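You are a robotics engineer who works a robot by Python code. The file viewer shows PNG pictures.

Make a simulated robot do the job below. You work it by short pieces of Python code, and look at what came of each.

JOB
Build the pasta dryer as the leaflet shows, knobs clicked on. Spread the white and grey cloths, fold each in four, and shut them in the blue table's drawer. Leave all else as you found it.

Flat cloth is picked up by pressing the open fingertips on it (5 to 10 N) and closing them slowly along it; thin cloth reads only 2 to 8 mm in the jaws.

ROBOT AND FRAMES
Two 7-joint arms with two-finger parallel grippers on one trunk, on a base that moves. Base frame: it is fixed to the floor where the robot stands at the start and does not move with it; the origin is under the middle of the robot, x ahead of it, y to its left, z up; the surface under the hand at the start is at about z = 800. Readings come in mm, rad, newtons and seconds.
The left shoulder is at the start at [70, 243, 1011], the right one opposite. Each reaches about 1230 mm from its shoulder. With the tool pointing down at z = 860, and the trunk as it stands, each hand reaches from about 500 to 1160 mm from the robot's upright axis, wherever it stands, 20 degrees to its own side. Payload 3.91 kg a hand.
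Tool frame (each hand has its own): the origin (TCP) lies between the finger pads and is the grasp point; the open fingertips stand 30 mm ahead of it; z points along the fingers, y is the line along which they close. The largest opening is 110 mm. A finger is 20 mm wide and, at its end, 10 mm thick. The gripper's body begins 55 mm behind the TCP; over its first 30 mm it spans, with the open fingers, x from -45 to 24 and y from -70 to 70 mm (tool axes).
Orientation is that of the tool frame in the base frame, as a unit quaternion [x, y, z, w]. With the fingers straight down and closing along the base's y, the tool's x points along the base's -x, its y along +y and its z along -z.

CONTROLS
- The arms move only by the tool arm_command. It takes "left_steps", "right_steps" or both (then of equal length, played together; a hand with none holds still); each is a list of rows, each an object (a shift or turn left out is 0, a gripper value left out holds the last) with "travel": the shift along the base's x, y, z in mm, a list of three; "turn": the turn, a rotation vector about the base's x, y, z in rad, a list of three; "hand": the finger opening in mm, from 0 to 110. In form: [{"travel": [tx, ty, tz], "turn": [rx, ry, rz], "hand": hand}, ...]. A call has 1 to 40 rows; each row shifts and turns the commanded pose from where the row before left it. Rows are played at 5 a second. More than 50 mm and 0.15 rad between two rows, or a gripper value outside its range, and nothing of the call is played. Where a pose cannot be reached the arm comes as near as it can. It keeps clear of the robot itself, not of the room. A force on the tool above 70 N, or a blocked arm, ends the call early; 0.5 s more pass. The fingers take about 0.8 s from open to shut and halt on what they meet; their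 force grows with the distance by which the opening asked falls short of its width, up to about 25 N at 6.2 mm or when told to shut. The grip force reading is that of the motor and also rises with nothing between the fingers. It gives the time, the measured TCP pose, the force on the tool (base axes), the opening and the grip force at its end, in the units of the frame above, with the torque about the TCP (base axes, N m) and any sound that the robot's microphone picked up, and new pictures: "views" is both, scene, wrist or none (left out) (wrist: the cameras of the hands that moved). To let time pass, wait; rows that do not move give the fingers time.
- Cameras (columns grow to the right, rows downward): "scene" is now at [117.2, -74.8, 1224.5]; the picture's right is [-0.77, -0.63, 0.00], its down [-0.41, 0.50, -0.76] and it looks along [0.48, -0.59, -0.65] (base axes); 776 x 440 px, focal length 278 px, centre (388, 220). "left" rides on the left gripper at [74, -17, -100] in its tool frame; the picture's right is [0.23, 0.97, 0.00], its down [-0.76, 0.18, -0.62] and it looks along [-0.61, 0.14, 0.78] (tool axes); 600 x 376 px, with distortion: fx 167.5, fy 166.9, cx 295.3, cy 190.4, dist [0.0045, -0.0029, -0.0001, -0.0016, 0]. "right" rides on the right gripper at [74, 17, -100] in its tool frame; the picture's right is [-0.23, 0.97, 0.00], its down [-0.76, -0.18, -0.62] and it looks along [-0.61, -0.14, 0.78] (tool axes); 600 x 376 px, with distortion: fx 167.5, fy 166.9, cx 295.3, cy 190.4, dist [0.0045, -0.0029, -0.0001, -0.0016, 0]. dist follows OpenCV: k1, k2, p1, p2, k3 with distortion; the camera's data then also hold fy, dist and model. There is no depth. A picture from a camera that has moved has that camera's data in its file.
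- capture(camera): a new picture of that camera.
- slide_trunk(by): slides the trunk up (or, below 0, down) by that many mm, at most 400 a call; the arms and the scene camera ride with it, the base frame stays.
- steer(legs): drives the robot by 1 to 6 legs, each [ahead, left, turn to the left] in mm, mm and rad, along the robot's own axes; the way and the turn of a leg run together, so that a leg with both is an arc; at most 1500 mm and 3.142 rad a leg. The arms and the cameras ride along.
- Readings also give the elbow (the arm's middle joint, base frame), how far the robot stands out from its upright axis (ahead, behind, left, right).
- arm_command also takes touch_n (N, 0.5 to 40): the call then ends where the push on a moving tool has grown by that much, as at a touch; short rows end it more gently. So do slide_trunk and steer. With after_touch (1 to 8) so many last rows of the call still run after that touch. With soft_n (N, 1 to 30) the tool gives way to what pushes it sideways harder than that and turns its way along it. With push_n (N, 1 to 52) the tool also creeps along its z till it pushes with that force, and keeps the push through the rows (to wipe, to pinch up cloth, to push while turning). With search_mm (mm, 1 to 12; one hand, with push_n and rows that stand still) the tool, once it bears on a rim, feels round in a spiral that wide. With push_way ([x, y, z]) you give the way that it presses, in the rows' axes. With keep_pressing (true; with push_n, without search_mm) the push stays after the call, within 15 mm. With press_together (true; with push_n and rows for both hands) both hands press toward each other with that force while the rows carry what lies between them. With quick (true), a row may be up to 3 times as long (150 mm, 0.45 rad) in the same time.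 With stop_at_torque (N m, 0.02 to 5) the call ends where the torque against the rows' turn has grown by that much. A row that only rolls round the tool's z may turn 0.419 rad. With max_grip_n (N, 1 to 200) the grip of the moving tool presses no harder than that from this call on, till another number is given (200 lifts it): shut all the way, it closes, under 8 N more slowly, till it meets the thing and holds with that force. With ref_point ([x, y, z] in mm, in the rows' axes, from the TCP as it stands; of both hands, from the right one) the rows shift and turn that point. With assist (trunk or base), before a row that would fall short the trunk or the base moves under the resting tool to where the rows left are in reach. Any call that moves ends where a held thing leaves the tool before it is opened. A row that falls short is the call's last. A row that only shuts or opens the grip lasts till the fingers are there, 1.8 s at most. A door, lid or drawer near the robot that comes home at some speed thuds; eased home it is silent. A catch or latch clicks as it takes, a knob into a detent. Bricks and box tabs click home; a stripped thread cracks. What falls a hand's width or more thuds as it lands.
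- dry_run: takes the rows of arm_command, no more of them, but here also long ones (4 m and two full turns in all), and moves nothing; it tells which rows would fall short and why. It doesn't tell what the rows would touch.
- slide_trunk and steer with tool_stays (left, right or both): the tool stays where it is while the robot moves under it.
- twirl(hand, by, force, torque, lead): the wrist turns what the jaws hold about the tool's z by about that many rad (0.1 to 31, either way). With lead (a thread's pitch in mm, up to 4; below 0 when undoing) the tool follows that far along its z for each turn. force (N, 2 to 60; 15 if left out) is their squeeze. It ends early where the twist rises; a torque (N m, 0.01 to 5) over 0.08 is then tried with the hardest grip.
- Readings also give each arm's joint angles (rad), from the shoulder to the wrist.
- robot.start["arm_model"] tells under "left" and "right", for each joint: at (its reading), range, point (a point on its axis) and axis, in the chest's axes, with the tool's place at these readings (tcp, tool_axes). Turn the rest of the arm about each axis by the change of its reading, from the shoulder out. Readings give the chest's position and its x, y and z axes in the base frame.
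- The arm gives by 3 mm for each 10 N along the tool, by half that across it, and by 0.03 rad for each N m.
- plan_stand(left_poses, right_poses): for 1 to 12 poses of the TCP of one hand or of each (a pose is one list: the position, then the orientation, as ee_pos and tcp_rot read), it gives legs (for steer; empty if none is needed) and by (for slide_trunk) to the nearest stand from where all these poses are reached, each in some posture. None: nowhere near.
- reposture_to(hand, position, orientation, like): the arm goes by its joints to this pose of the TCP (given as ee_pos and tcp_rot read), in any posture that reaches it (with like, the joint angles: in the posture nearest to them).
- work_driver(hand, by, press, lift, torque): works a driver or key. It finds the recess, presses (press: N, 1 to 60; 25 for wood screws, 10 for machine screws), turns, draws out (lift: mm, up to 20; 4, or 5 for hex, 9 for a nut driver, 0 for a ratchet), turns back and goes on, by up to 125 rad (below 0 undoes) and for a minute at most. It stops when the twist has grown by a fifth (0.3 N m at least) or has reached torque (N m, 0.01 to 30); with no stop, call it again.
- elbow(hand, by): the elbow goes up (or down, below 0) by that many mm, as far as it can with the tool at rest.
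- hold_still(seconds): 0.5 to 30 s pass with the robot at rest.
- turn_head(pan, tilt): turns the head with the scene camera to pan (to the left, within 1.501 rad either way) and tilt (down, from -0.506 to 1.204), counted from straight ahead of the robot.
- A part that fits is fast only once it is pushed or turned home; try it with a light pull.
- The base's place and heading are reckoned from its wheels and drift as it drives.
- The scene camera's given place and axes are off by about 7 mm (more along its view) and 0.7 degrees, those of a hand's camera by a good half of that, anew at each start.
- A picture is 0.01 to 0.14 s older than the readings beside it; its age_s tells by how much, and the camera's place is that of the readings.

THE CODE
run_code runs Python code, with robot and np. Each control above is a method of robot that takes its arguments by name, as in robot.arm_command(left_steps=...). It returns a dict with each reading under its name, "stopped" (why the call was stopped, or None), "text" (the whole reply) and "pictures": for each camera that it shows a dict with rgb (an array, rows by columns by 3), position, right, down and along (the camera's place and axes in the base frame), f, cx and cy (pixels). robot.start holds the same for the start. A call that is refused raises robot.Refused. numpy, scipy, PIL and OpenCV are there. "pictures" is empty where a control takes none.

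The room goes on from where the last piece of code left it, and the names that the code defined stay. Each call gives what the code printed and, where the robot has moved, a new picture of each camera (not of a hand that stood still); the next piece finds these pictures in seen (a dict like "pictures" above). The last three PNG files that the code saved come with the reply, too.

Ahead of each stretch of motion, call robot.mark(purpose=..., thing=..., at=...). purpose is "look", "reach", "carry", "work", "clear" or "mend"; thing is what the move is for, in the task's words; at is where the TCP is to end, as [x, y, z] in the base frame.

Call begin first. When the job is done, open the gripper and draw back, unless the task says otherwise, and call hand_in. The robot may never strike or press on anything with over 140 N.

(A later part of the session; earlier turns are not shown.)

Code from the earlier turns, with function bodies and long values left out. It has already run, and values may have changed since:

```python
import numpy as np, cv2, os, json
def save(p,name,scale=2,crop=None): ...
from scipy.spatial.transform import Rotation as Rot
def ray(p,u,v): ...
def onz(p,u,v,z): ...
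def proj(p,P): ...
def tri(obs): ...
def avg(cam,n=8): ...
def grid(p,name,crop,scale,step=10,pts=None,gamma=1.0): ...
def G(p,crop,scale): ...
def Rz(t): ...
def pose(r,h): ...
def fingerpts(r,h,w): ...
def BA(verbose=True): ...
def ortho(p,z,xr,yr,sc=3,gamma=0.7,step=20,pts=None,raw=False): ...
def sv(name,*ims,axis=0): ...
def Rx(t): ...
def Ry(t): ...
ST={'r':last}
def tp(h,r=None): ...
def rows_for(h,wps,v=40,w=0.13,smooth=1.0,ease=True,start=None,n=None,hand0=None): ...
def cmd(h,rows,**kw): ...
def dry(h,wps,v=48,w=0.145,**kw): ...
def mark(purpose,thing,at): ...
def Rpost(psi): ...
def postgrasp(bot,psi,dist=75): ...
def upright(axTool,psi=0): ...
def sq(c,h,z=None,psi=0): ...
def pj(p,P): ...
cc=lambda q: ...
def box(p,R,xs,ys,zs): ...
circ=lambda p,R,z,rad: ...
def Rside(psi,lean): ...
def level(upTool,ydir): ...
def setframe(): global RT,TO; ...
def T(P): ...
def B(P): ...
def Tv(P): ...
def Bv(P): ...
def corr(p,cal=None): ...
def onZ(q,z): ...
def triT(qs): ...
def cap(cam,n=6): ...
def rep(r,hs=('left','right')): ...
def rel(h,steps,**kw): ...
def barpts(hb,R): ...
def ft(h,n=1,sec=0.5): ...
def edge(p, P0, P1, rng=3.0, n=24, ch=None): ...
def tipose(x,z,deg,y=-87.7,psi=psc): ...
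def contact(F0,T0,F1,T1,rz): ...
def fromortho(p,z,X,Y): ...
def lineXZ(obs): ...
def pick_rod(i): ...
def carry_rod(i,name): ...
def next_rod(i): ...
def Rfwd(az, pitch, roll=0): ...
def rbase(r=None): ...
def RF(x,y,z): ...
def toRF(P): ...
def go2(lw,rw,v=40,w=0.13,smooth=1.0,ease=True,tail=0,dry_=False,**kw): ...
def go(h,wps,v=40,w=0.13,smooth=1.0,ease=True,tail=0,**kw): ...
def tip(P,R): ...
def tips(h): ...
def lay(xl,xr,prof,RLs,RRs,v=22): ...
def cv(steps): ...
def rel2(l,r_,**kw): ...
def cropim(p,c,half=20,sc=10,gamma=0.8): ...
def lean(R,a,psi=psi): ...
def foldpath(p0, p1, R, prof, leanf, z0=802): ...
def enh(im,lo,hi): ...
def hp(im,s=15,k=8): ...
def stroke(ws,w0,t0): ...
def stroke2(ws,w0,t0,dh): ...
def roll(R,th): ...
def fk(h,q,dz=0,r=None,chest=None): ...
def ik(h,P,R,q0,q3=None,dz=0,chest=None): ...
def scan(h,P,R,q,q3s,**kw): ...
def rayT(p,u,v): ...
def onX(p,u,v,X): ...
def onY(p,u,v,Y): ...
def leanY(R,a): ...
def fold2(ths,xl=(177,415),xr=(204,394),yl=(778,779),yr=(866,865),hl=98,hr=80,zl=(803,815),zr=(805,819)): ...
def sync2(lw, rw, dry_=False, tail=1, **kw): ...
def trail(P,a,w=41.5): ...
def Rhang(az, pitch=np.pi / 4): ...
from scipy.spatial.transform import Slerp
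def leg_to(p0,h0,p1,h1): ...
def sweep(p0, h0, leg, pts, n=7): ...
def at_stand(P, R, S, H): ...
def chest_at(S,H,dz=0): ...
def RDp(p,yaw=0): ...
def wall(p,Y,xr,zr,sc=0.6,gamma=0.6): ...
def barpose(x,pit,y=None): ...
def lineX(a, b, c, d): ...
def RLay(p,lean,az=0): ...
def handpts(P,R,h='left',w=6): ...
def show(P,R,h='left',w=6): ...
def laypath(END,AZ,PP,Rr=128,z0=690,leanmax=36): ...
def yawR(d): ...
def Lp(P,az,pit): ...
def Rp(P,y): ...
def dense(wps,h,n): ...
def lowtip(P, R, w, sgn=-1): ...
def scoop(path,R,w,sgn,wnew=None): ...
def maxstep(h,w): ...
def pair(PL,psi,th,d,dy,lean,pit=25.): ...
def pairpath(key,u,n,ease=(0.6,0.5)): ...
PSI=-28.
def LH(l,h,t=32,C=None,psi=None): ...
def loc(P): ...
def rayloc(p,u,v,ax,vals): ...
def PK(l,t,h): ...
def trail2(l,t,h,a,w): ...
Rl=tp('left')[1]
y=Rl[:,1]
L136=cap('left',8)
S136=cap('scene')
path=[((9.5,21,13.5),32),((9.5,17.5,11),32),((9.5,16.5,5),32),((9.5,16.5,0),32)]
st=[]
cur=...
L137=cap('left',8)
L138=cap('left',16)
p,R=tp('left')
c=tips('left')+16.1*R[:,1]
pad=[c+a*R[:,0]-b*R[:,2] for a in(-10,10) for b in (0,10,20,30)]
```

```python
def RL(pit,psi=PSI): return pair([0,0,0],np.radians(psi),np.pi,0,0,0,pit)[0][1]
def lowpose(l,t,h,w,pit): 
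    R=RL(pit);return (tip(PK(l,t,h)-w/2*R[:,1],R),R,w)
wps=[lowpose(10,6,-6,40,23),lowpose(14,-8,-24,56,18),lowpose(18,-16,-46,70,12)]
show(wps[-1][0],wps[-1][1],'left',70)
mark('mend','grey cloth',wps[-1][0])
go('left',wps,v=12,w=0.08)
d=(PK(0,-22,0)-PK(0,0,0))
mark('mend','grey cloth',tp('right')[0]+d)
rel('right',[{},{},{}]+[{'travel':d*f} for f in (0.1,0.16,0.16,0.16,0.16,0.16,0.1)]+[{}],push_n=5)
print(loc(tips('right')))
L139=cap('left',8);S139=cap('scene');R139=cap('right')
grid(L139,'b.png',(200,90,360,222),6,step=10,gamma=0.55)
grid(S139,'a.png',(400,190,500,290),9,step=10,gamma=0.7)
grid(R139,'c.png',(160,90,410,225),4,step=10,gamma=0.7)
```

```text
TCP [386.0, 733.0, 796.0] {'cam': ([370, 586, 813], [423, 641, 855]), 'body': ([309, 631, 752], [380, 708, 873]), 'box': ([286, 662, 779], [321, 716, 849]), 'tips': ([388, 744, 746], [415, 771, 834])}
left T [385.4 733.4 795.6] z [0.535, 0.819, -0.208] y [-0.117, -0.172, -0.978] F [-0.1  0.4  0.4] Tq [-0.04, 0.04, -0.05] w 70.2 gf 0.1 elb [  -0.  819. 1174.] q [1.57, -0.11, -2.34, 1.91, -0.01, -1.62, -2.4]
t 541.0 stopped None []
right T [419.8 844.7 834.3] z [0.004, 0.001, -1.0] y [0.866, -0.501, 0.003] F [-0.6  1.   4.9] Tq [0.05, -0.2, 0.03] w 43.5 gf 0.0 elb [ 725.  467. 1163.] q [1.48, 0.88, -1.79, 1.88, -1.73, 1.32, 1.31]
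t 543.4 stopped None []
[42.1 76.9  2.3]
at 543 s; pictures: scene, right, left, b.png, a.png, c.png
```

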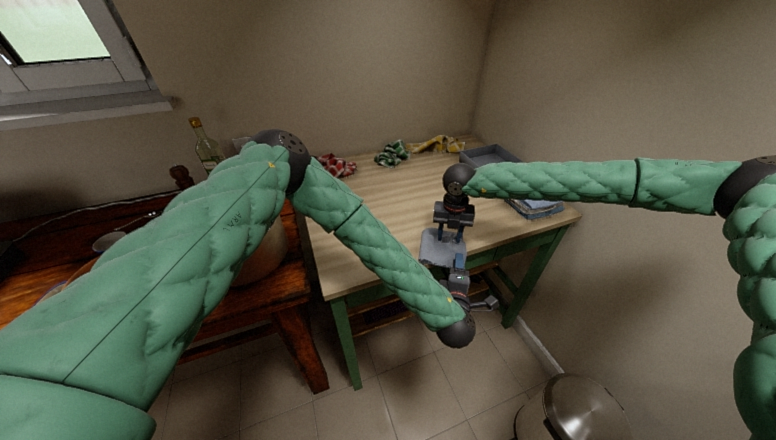

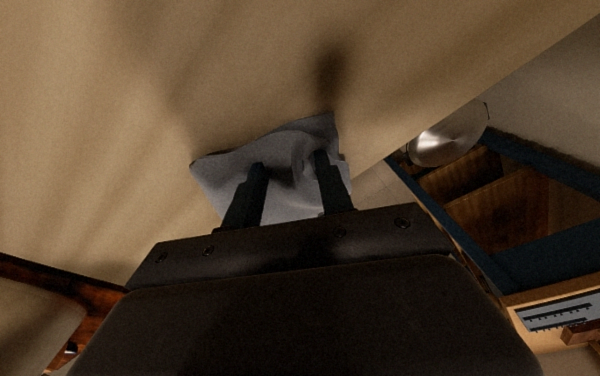

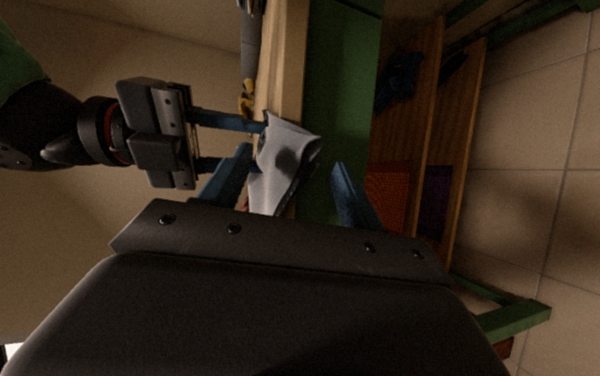

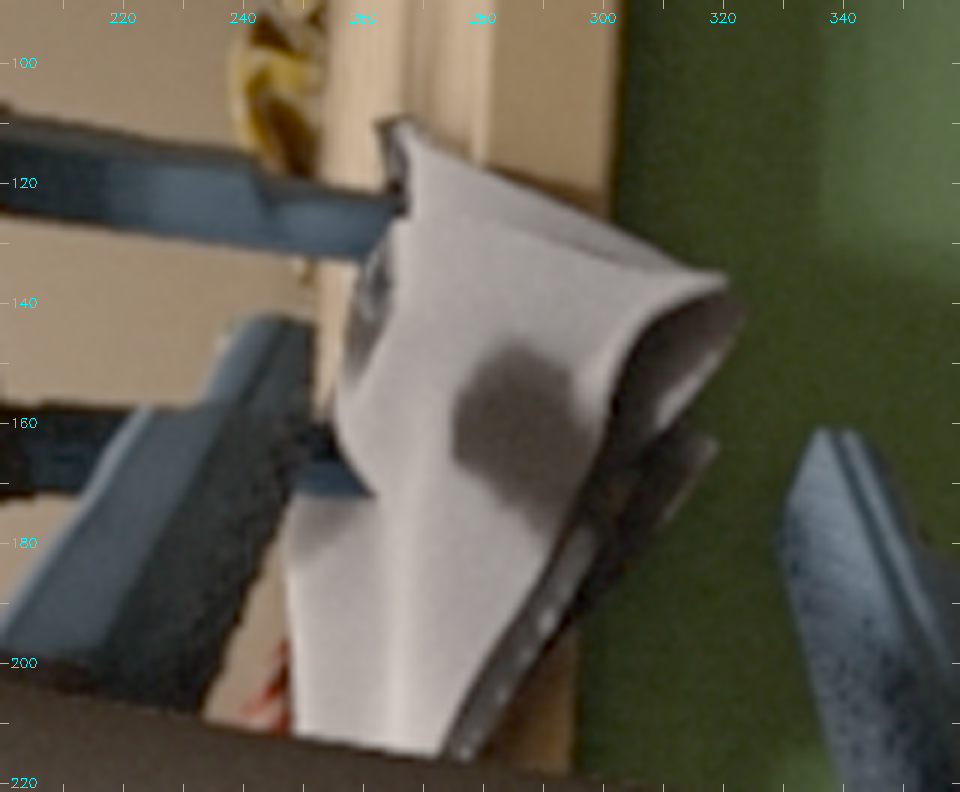

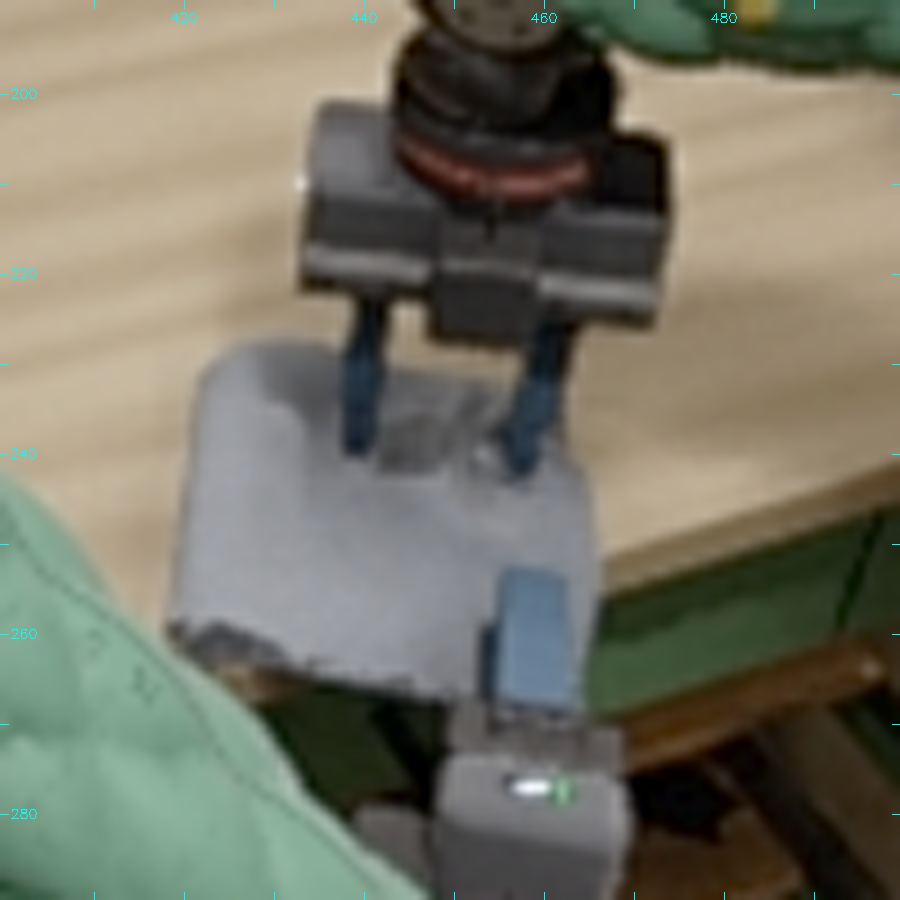

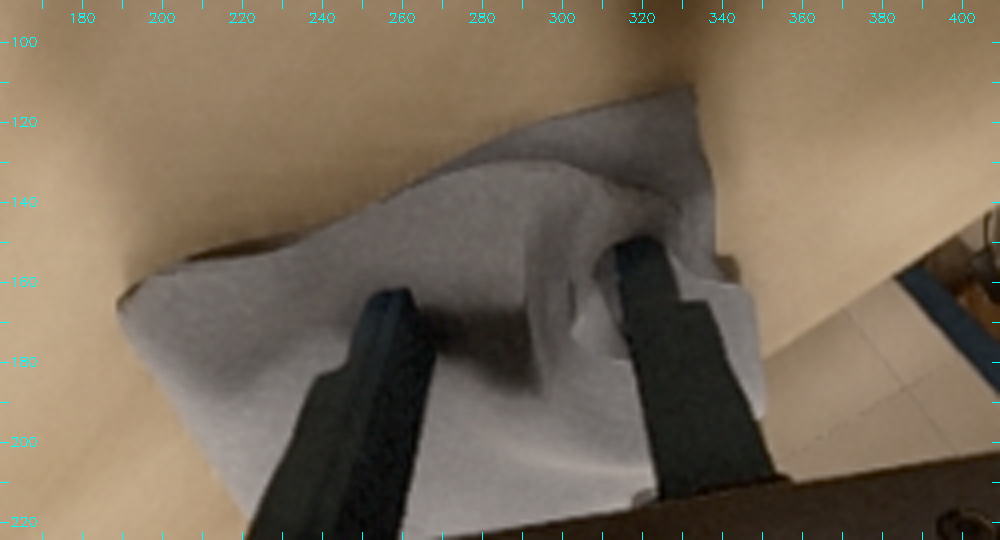

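```python
print(loc(T(corr(L139)['position'])))
for px,ls in (((320,136),(-12,-8,-4,0,4)),((323,142),(-8,-4,0,4,8)),((319,164),(6,10,14,18)),((302,152),(8,12,16,20)),((297,168),(20,25,30,35))): print('L',px,rayloc(L139,*px,0,ls))
for px in ((466.5,256),(465,262),(464,268),(440,266),(450,267.5)): print('S',px,rayloc(S139,*px,2,(0,-10,-20,-30)))
```

```text
[ -41.7 -139.4   29.1]
L (320, 136) [[-12.0, -27.0, -22.0], [-8.0, -12.0, -29.0], [-4.0, 4.0, -36.0], [0.0, 19.0, -43.0], [4.0, 34.0, -50.0]]
L (323, 142) [[-8.0, -27.0, -26.0], [-4.0, -13.0, -32.0], [0.0, 0.0, -39.0], [4.0, 14.0, -46.0], [8.0, 27.0, -52.0]]
L (319, 164) [[6.0, -35.0, -24.0], [10.0, -26.0, -28.0], [14.0, -18.0, -33.0], [18.0, -9.0, -37.0]]
L (302, 152) [[8.0, -10.0, -18.0], [12.0, 1.0, -22.0], [16.0, 11.0, -26.0], [20.0, 22.0, -29.0]]
L (297, 168) [[20.0, -17.0, -14.0], [25.0, -7.0, -18.0], [30.0, 3.0, -21.0], [35.0, 13.0, -25.0]]
S (466.5, 256) [[-8.0, 19.0, 0.0], [-10.0, 28.0, -10.0], [-12.0, 38.0, -20.0], [-14.0, 47.0, -30.0]]
S (465, 262) [[-2.0, -4.0, 0.0], [-4.0, 5.0, -10.0], [-6.0, 13.0, -20.0], [-9.0, 22.0, -30.0]]
S (464, 268) [[2.0, -27.0, 0.0], [-0.0, -18.0, -10.0], [-2.0, -10.0, -20.0], [-4.0, -2.0, -30.0]]
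S (440, 266) [[68.0, -29.0, 0.0], [67.0, -20.0, -10.0], [66.0, -12.0, -20.0], [65.0, -4.0, -30.0]]
S (450, 267.5) [[41.0, -30.0, 0.0], [39.0, -22.0, -10.0], [38.0, -14.0, -20.0], [36.0, -5.0, -30.0]]
at 543 s; pictures: none, as the robot has not moved
```

```python
Rl=tp('left')[1];y=Rl[:,1]
path=[((17,-8,-53),78),((17,9,-54),78),((17,23,-52),78),((17,24,-44),74),((17,23,-37),70),((17,19,-32),66),((17,13.5,-28),62),((17,12,-21),56),((17,12,-13),50),((17,12.5,-6),44),((17,12.5,-1),38)]
cur=tips('left');st=[]
for (l,t,h),w in path:
    c=PK(l,t,h)-w/2*y;st.append({'travel':c-cur,'hand':w});cur=c
    print((PK(l,t,h)).round(1),(PK(l,t,h)-10*Rl[:,0]).round(1))
print(robot.dry_run(left_steps=cv(st))['text'])
mark('reach','grey cloth',tip(PK(17,12.5,0)-3*y,Rl))
rel('left',st+[{}],touch_n=5)
print(loc(tips('left')+19*y))
L140=cap('left',12);S140=cap('scene')
p,R=tp('left');c=tips('left')+19*R[:,1]
pad=[c+a*R[:,0]-b*R[:,2] for a in(-10,10) for b in (0,10,20,30)]
grid(L140,'b.png',(240,100,350,222),8,step=10,gamma=0.5,pts=pj(L140,np.array(pad)))
grid(S140,'a.png',(400,190,500,290),9,step=10,gamma=0.7)
```

```text
[402.2 757.9 749. ] [393.9 763.4 749. ]
[410.2 772.9 748. ] [401.8 778.4 748. ]
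[416.8 785.3 750. ] [408.4 790.8 750. ]
[417.3 786.2 758. ] [408.9 791.6 758. ]
[416.8 785.3 765. ] [408.4 790.8 765. ]
[414.9 781.8 770. ] [406.5 787.2 770. ]
[412.3 776.9 774. ] [404.  782.4 774. ]
[411.6 775.6 781. ] [403.2 781.  781. ]
[411.6 775.6 789. ] [403.2 781.  789. ]
[411.9 776.  796. ] [403.5 781.5 796. ]
[411.9 776.  801. ] [403.5 781.5 801. ]
every row is in reach
left T [397.3 754.5 825.7] z [0.533, 0.821, -0.206] y [-0.116, -0.17, -0.979] F [0.1 0.4 0.1] Tq [-0.01, 0.03, -0.03] w 38.2 gf 0.1 elb [ -25.  828. 1178.] q [1.56, -0.06, -2.26, 1.9, -0.02, -1.58, -2.49]
t 547.1 stopped None []
[17.6 12.  -1.1]
at 547 s; pictures: scene, left, b.png, a.png
```

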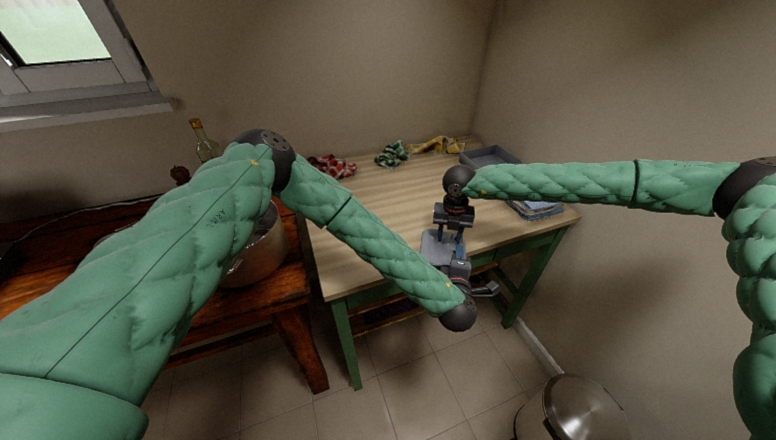

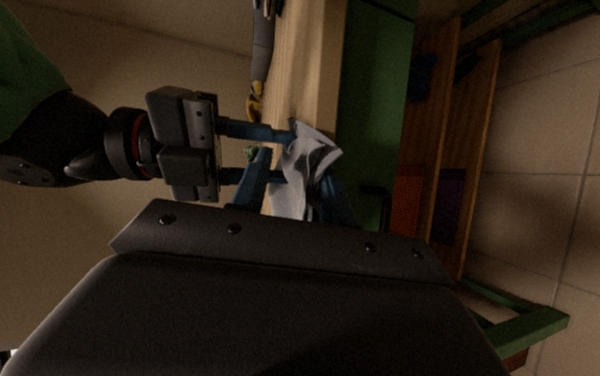

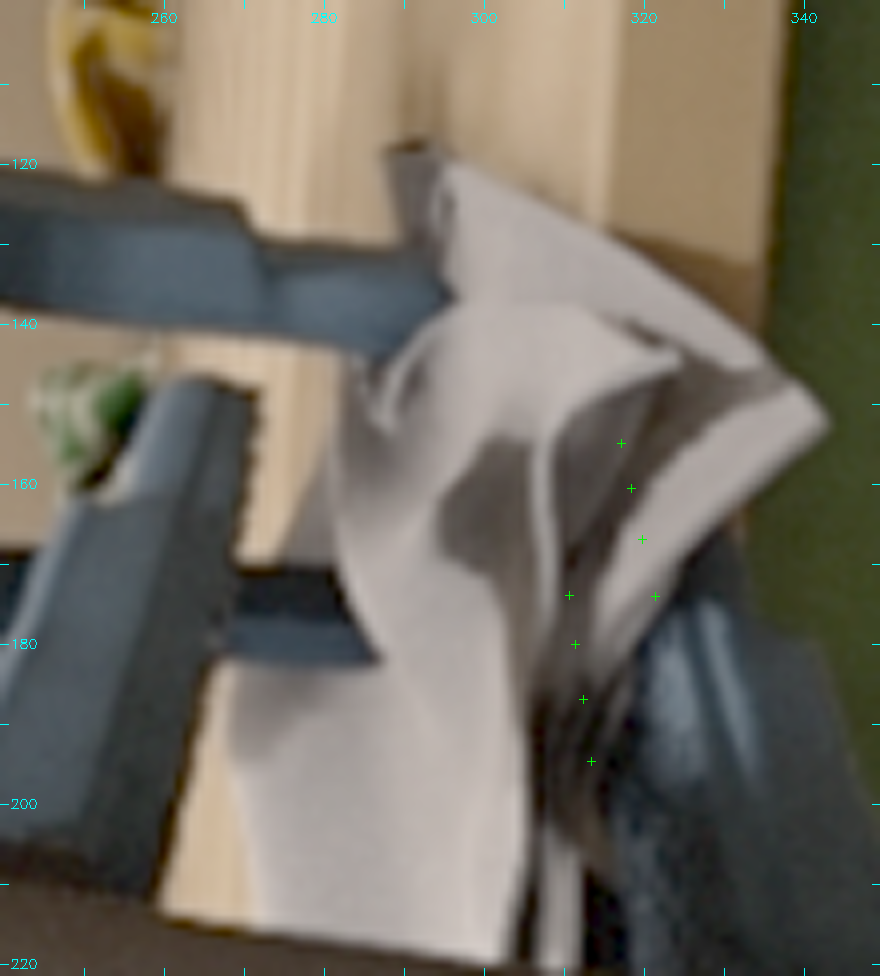

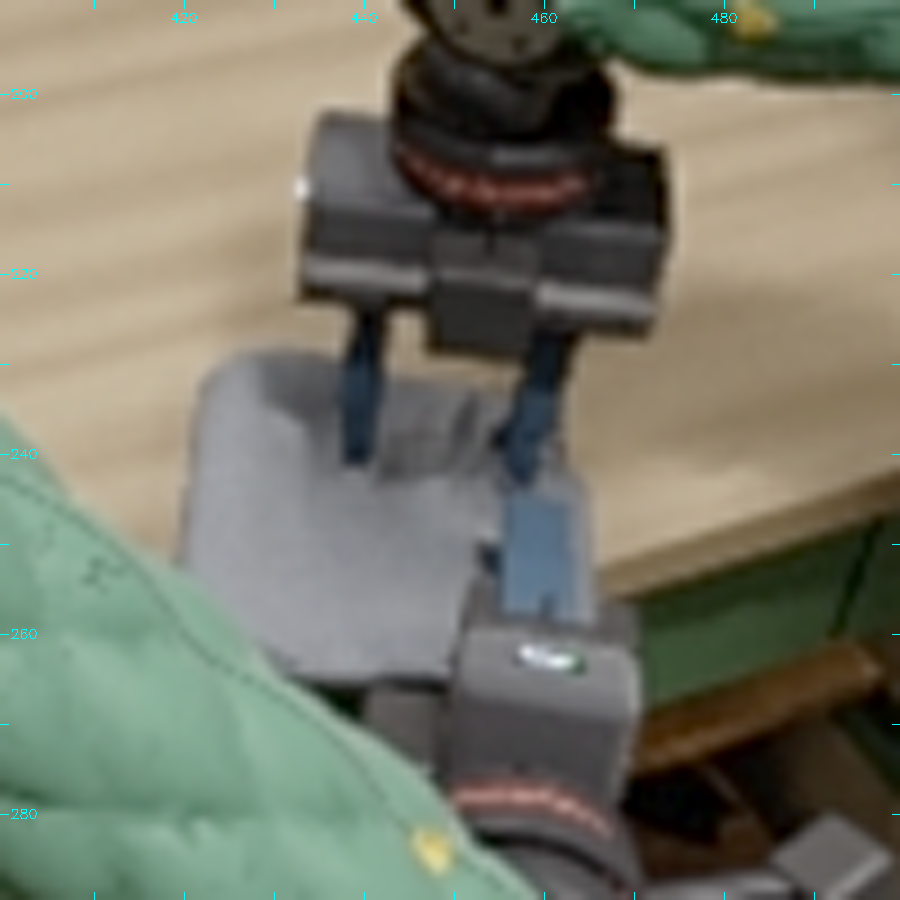

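```python
print(loc(T(corr(L140)['position'])))
for px in ((343,152),(320,176),(324,144),(307,160),(308,176),(302.5,172),(305,190),(305,210)): print('L',px,rayloc(L140,px[0]-3.5,px[1]-1,2,(0,4,8,12,16)))
for px in ((440,264.5),(448,265),(430,263)): print('S',px,rayloc(S140,*px,2,(8,4,0)))
```

```text
[ -42.  -115.3   58.4]
L (343, 152) [[-10.0, -22.0, 0.0], [-12.0, -28.0, 4.0], [-14.0, -35.0, 8.0], [-16.0, -41.0, 12.0], [-19.0, -48.0, 16.0]]
L (320, 176) [[21.0, -1.0, 0.0], [16.0, -9.0, 4.0], [12.0, -17.0, 8.0], [8.0, -25.0, 12.0], [3.0, -32.0, 16.0]]
L (324, 144) [[-4.0, 9.0, -0.0], [-6.0, 1.0, 4.0], [-9.0, -8.0, 8.0], [-11.0, -16.0, 12.0], [-14.0, -25.0, 16.0]]
L (307, 160) [[24.0, 38.0, 0.0], [20.0, 27.0, 4.0], [15.0, 17.0, 8.0], [11.0, 6.0, 12.0], [6.0, -4.0, 16.0]]
L (308, 176) [[35.0, 24.0, 0.0], [30.0, 15.0, 4.0], [25.0, 5.0, 8.0], [20.0, -4.0, 12.0], [14.0, -14.0, 16.0]]
L (302.5, 172) [[41.0, 43.0, 0.0], [35.0, 32.0, 4.0], [30.0, 21.0, 8.0], [24.0, 10.0, 12.0], [18.0, -1.0, 16.0]]
L (305, 190) [[51.0, 22.0, 0.0], [45.0, 13.0, 4.0], [39.0, 3.0, 8.0], [32.0, -6.0, 12.0], [26.0, -15.0, 16.0]]
L (305, 210) [[67.0, 9.0, 0.0], [60.0, 0.0, 4.0], [52.0, -8.0, 8.0], [45.0, -17.0, 12.0], [37.0, -25.0, 16.0]]
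S (440, 264.5) [[69.0, -27.0, 8.0], [69.0, -23.0, 4.0], [68.0, -20.0, 0.0]]
S (448, 265) [[47.0, -25.0, 8.0], [46.0, -22.0, 4.0], [46.0, -18.0, 0.0]]
S (430, 263) [[97.0, -25.0, 8.0], [97.0, -22.0, 4.0], [97.0, -18.0, 0.0]]
at 547 s; pictures: none, as the robot has not moved
```

```python
st=[{'hand':w,'travel':3*y+np.array([0,0,0.3])} for w in (32,26,20,14,8)]+[{'hand':0,'travel':1*y},{},{},{}]
rel('left',st)
print(loc(tips('left')))
L141=cap('left',12);S141=cap('scene');R141=cap('right')
grid(L141,'b.png',(240,100,350,222),8,step=10,gamma=0.5)
grid(S141,'a.png',(400,190,500,290),9,step=10,gamma=0.7)
```

```text
left T [395.4 752.3 811.8] z [0.532, 0.821, -0.209] y [-0.122, -0.17, -0.978] F [0.1 0.3 0.7] Tq [-0.02, 0.04, -0.02] w 4.5 gf 20.7 elb [ -23.  827. 1169.] q [1.54, -0.07, -2.28, 1.89, -0.03, -1.58, -2.48]
t 549.0 stopped None []
[17.9 13.1  3.5]
at 549 s; pictures: scene, left, b.png, a.png
```

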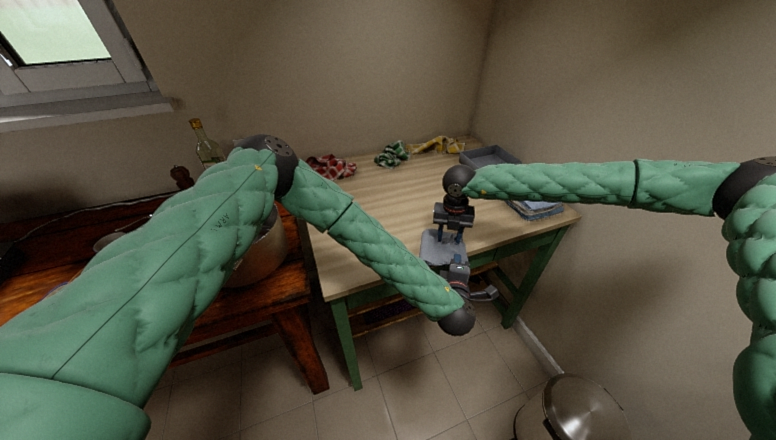

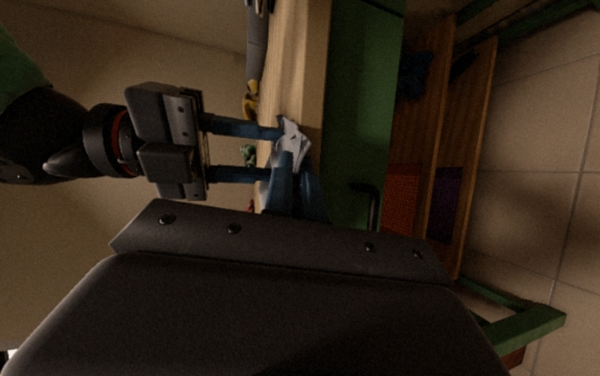

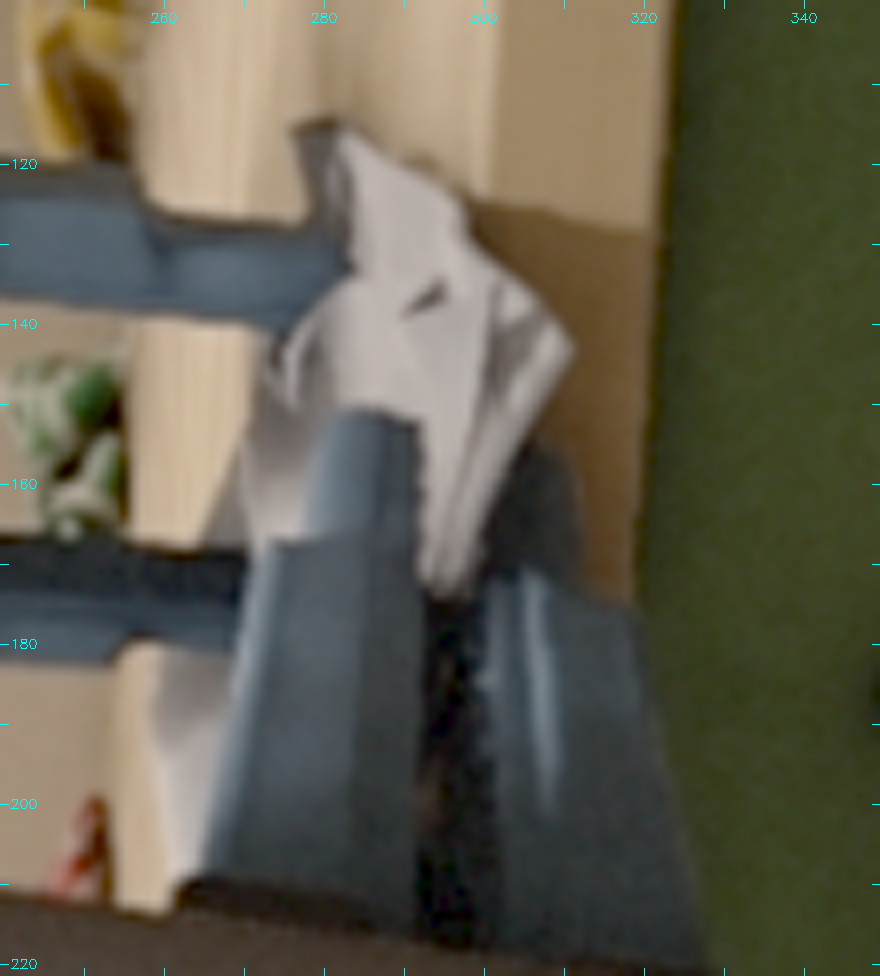

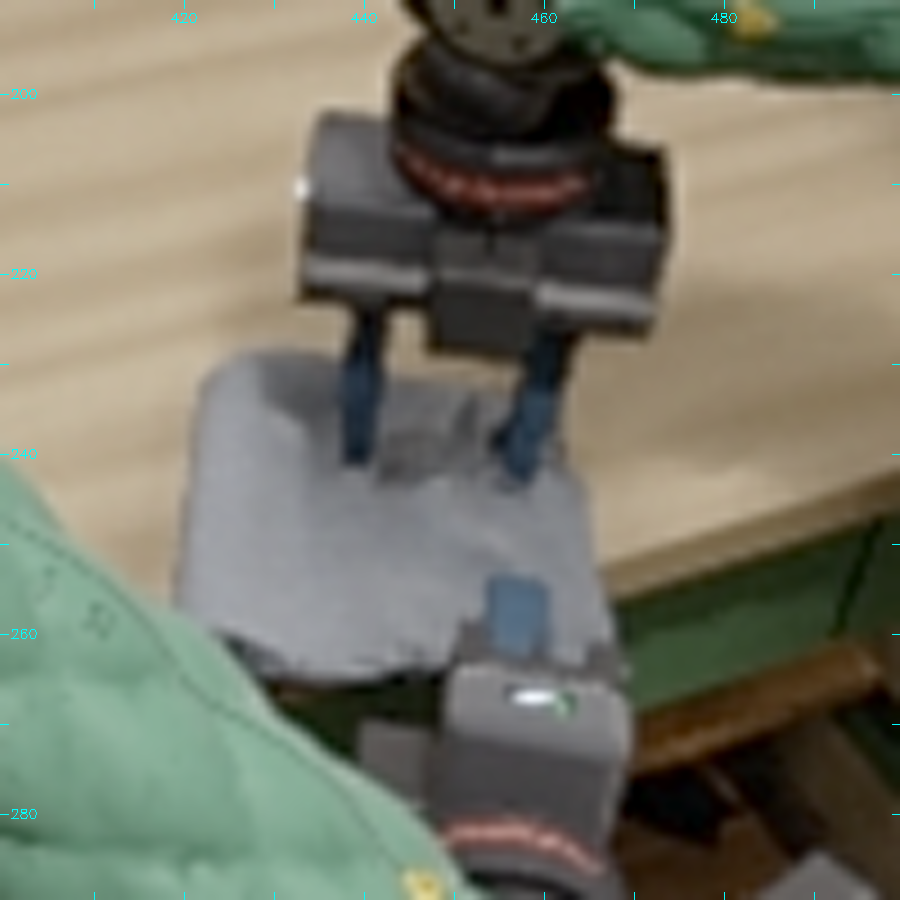

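```python
SB2=np.array([-230.,-80,0]);HB2=-0.45
def RDq(p,yaw=0): return RDp(p,yaw)@Rz(np.pi)
PW,RW=at_stand([215,-590,890],RDq(64),SB2,HB2);print(PW.round(),RW.round(2))
p,R=tp('right')
wr1=[(p+[0,0,35],R),(p+[45,-5,85],Rz(-0.25)@R),(np.array([545,800,935.]),Rz(-0.55)@R,32)]
mark('clear','grey cloth',wr1[-1][0])
go('right',wr1,v=30)
S142=cap('scene');R142=cap('right');L142=cap('left')
grid(S142,'a.png',(400,200,500,290),9,step=10,gamma=0.7)
sv('b.png',ortho(S142,812,(260,500),(700,940),sc=2.8),ortho(R142,812,(260,500),(700,940),sc=2.8),axis=1)
grid(L142,'c.png',(240,100,350,222),8,step=10,gamma=0.5)
```

```text
[408. 736. 890.] [[ 1.   0.2 -0.1]
 [ 0.2 -0.9  0.4]
 [ 0.  -0.4 -0.9]]
right T [544.2 799.6 932. ] z [0.001, 0.003, -1.0] y [0.48, -0.877, -0.002] F [-0.5 -0.4 -0.1] Tq [0.05, -0.09, 0.01] w 33.5 gf 0.1 elb [ 773.  355. 1205.] q [1.58, 1.11, -1.74, 1.92, -1.63, 1.42, 1.65]
t 551.2 stopped None []
at 551 s; pictures: scene, right, a.png, b.png, c.png
```

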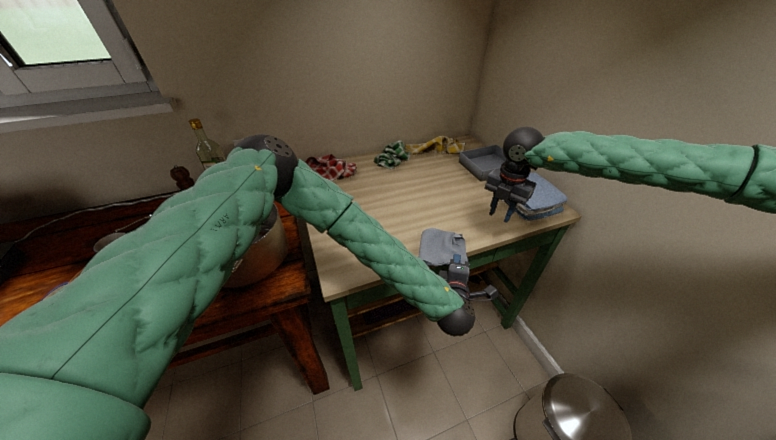

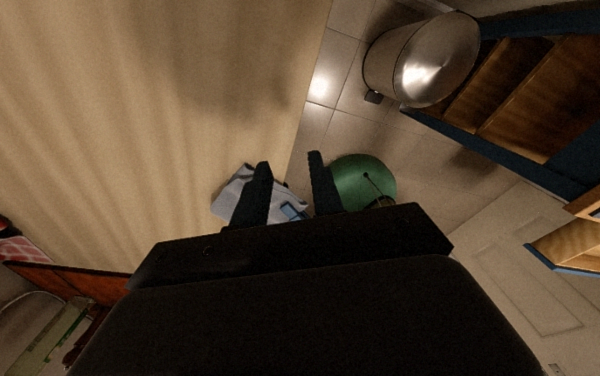

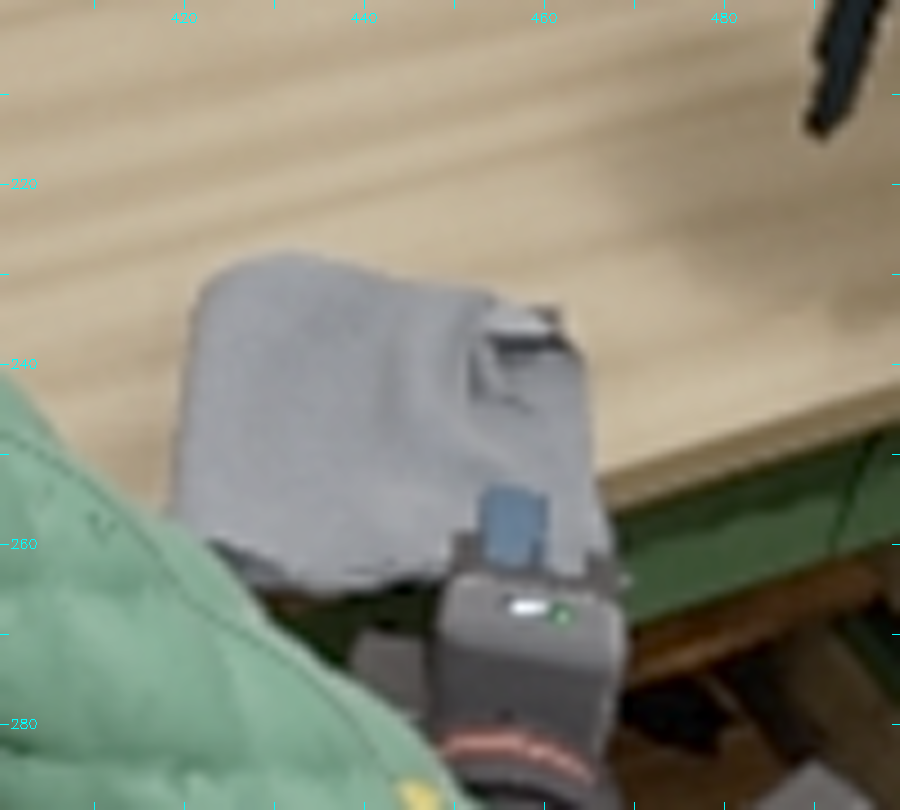

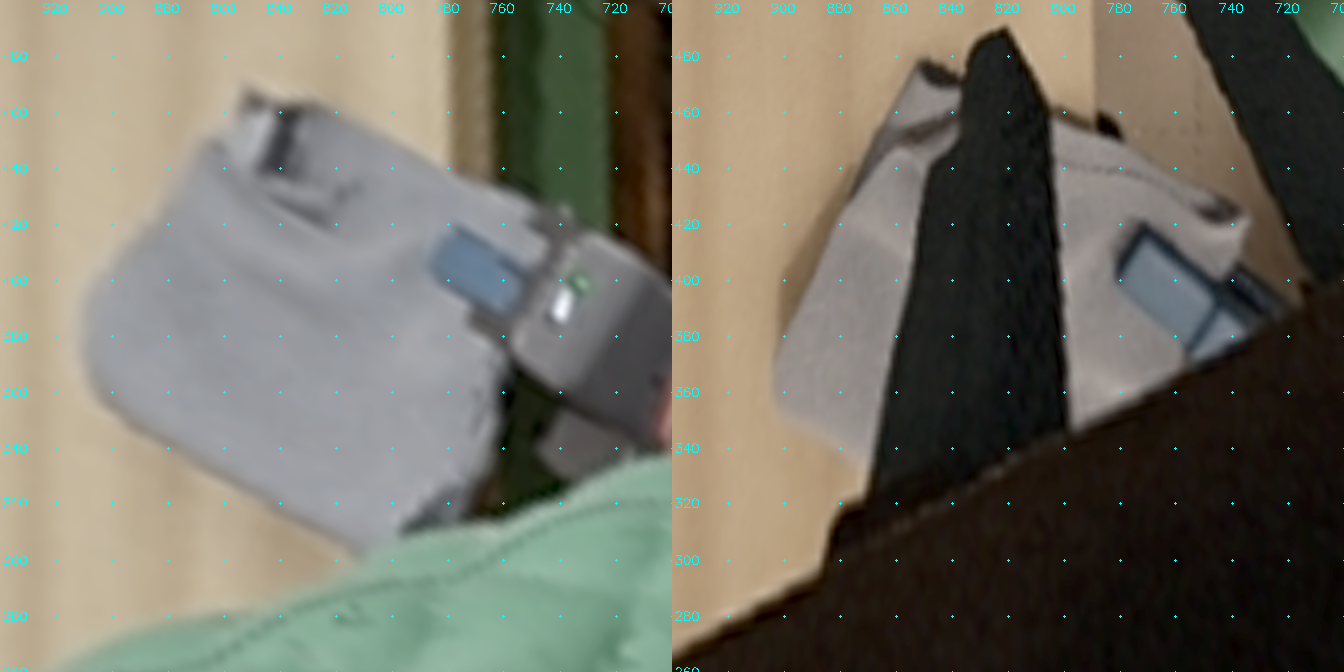

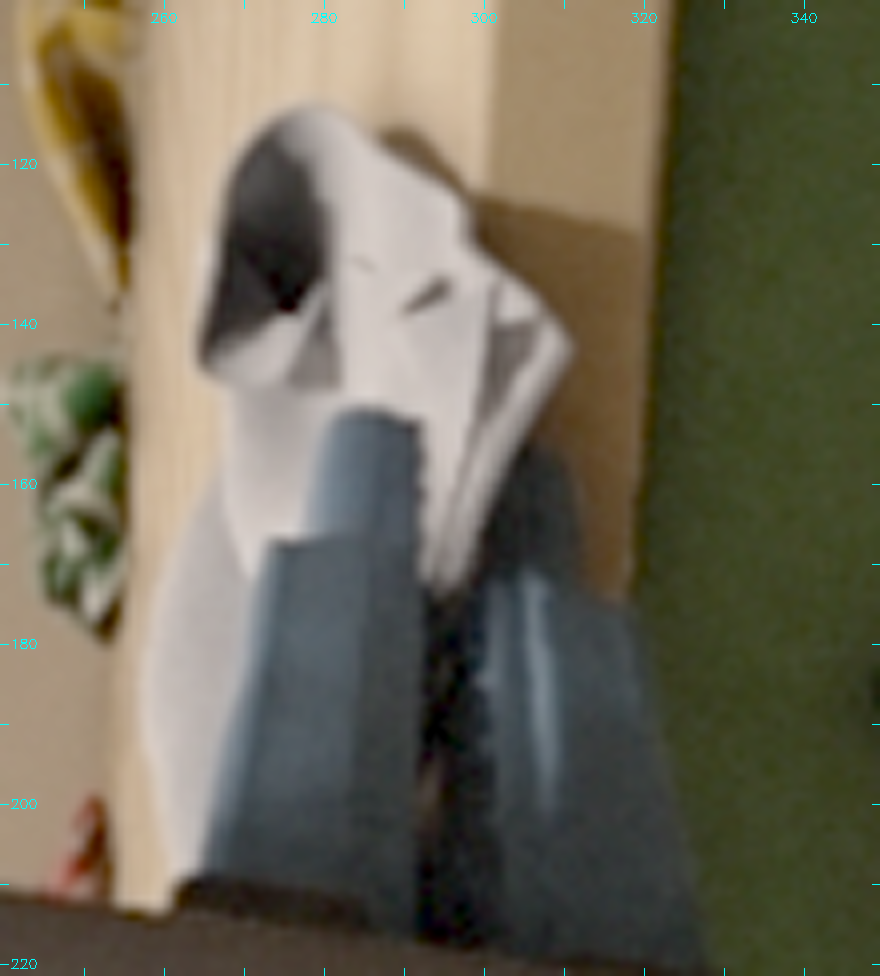

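```python
Rs0=tp('left')[1];Rh2=Rhang(np.radians(56));sl=Slerp([0,1],Rot.from_matrix([Rs0,Rh2]))
pts=[(PK(17,12,16),0.02),(PK(35,22,68),0.3),(PK(68,42,138),0.68),(PK(95,50,198),0.95)]
lwp=[(tip(P,sl(f).as_matrix()),sl(f).as_matrix()) for P,f in pts]
Rc=Rhang(np.radians(80),np.radians(50));lwp+=[(np.array([270,815,1055.]),Rhang(np.radians(66),np.radians(48))),(RF(640,70,1060),Rc)]
print(RF(640,70,1060).round())
mark('carry','grey cloth',lwp[-1][0])
rowsL=rows_for('left',lwp,v=28,w=0.12);n=len(rowsL);k=n-12
rowsR=[{}]*k+rows_for('right',[(np.array([490,760,915.]),Slerp([0,1],Rot.from_matrix([tp('right')[1],RW]))(0.5).as_matrix()),(PW,RW)],n=12)
print(n,robot.dry_run(left_steps=rowsL,right_steps=rowsR)['text'])
pos=tp('left')[0]+np.cumsum([Tv(r['travel']) for r in rowsL],0);print(pos[[k-1,k+3,k+7,-1]].round())
```

```text
[  86.  834. 1060.]
24 every row is in reach
[[ 359.  817.  991.]
 [ 291.  818. 1046.]
 [ 182.  824. 1057.]
 [  86.  834. 1060.]]
at 551 s; pictures: scene
```

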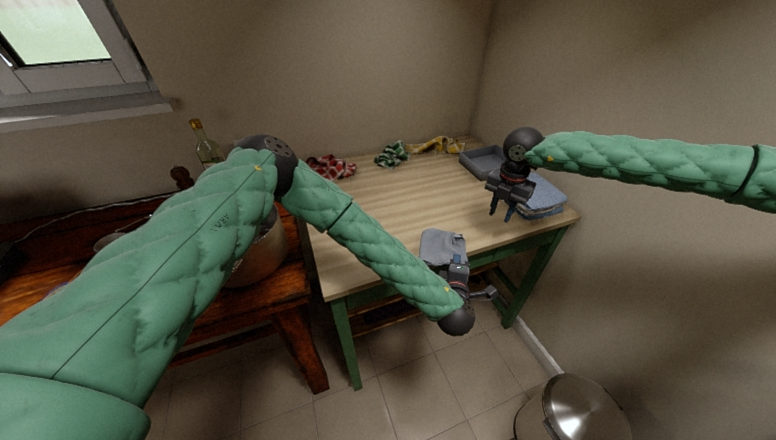

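```python
lwp[-1]=(RF(645,30,1060),Rc)
rowsL=rows_for('left',lwp,v=28,w=0.12);n=len(rowsL);k=n-10
rowsR=[{}]*k+rows_for('right',[(np.array([490,760,915.]),Slerp([0,1],Rot.from_matrix([tp('right')[1],RW]))(0.5).as_matrix()),(PW,RW)],n=10)
t=robot.dry_run(left_steps=rowsL,right_steps=rowsR)['text'];print(t);assert 'every row is in reach' in t
mark('carry','grey cloth',lwp[-1][0])
r=robot.arm_command(left_steps=rowsL+[{}],right_steps=rowsR+[{}]);ST['r']=r;rep(r)
S143=cap('scene');R143=cap('right');L143=cap('left')
grid(S143,'a.png',(290,120,450,300),5.5,step=10,gamma=0.7)
grid(L143,'c.png',(220,60,380,222),6,step=10,gamma=0.6)
o0,h0=rbase();leg=leg_to(o0,h0,SB2,HB2);print(o0,h0,leg)
pts={k_:toRF(v).tolist() for k_,v in {'L':tips('left'),'R':tips('right'),'eL':T(r['left_elbow']),'eR':T(r['right_elbow'])}.items()}
sweep(o0,h0,leg,pts,n=9)
print([l for l in r['text'].split('\n') if l.startswith('stands out')])
```

```text
every row is in reach
left T [ 126.2  827.8 1060.5] z [0.112, 0.631, -0.767] y [0.985, -0.171, 0.003] F [0.5 0.2 0.3] Tq [-0.05, 0.09, -0.01] w 4.5 gf 20.5 elb [-373.  834. 1117.] q [1.36, 0.6, -1.34, 2.31, 0.79, -1.83, -1.56]
right T [408.3 736.1 891.3] z [-0.089, 0.424, -0.901] y [0.183, -0.883, -0.433] F [-0.1 -0.2  0.2] Tq [0.02, -0.06, 0.01] w 33.5 gf 0.1 elb [ 782.  314. 1165.] q [1.42, 1.18, -1.73, 2.3, -2.14, 1.06, 2.38]
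t 557.1 stopped None []
[ -0.4 195.8   0. ] 1.329 [-372.35638123315306, -173.96654456849186, -1.779]
0.0 [-0.0, 196.0] {'L': [130, 847, 1037], 'R': [406, 749, 864], 'eL': [-373, 834, 1117], 'eR': [782, 314, 1165]}
0.12 [4.0, 145.0] {'L': [274, 751, 1037], 'R': [522, 595, 864], 'eL': [-219, 849, 1117], 'eR': [793, 88, 1165]}
0.25 [-3.0, 94.0] {'L': [394, 626, 1037], 'R': [601, 418, 864], 'eL': [-65, 830, 1117], 'eR': [754, -136, 1165]}
0.38 [-21.0, 46.0] {'L': [484, 477, 1037], 'R': [640, 229, 864], 'eL': [81, 778, 1117], 'eR': [667, -345, 1165]}
0.5 [-49.0, 3.0] {'L': [538, 312, 1037], 'R': [636, 36, 864], 'eL': [211, 694, 1117], 'eR': [535, -530, 1165]}
0.62 [-86.0, -32.0] {'L': [555, 140, 1037], 'R': [589, -151, 864], 'eL': [320, 584, 1117], 'eR': [366, -681, 1165]}
0.75 [-130.0, -59.0] {'L': [533, -33, 1037], 'R': [502, -324, 864], 'eL': [402, 453, 1117], 'eR': [168, -792, 1165]}
0.88 [-179.0, -75.0] {'L': [474, -196, 1037], 'R': [380, -473, 864], 'eL': [453, 307, 1117], 'eR': [-50, -856, 1165]}
1.0 [-230.0, -80.0] {'L': [380, -342, 1037], 'R': [227, -591, 864], 'eL': [471, 153, 1117], 'eR': [-276, -870, 1165]}
['stands out: [670.0, 270.0, 600.0, 810.0]']
at 558 s; pictures: scene, right, left, a.png, c.png
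```

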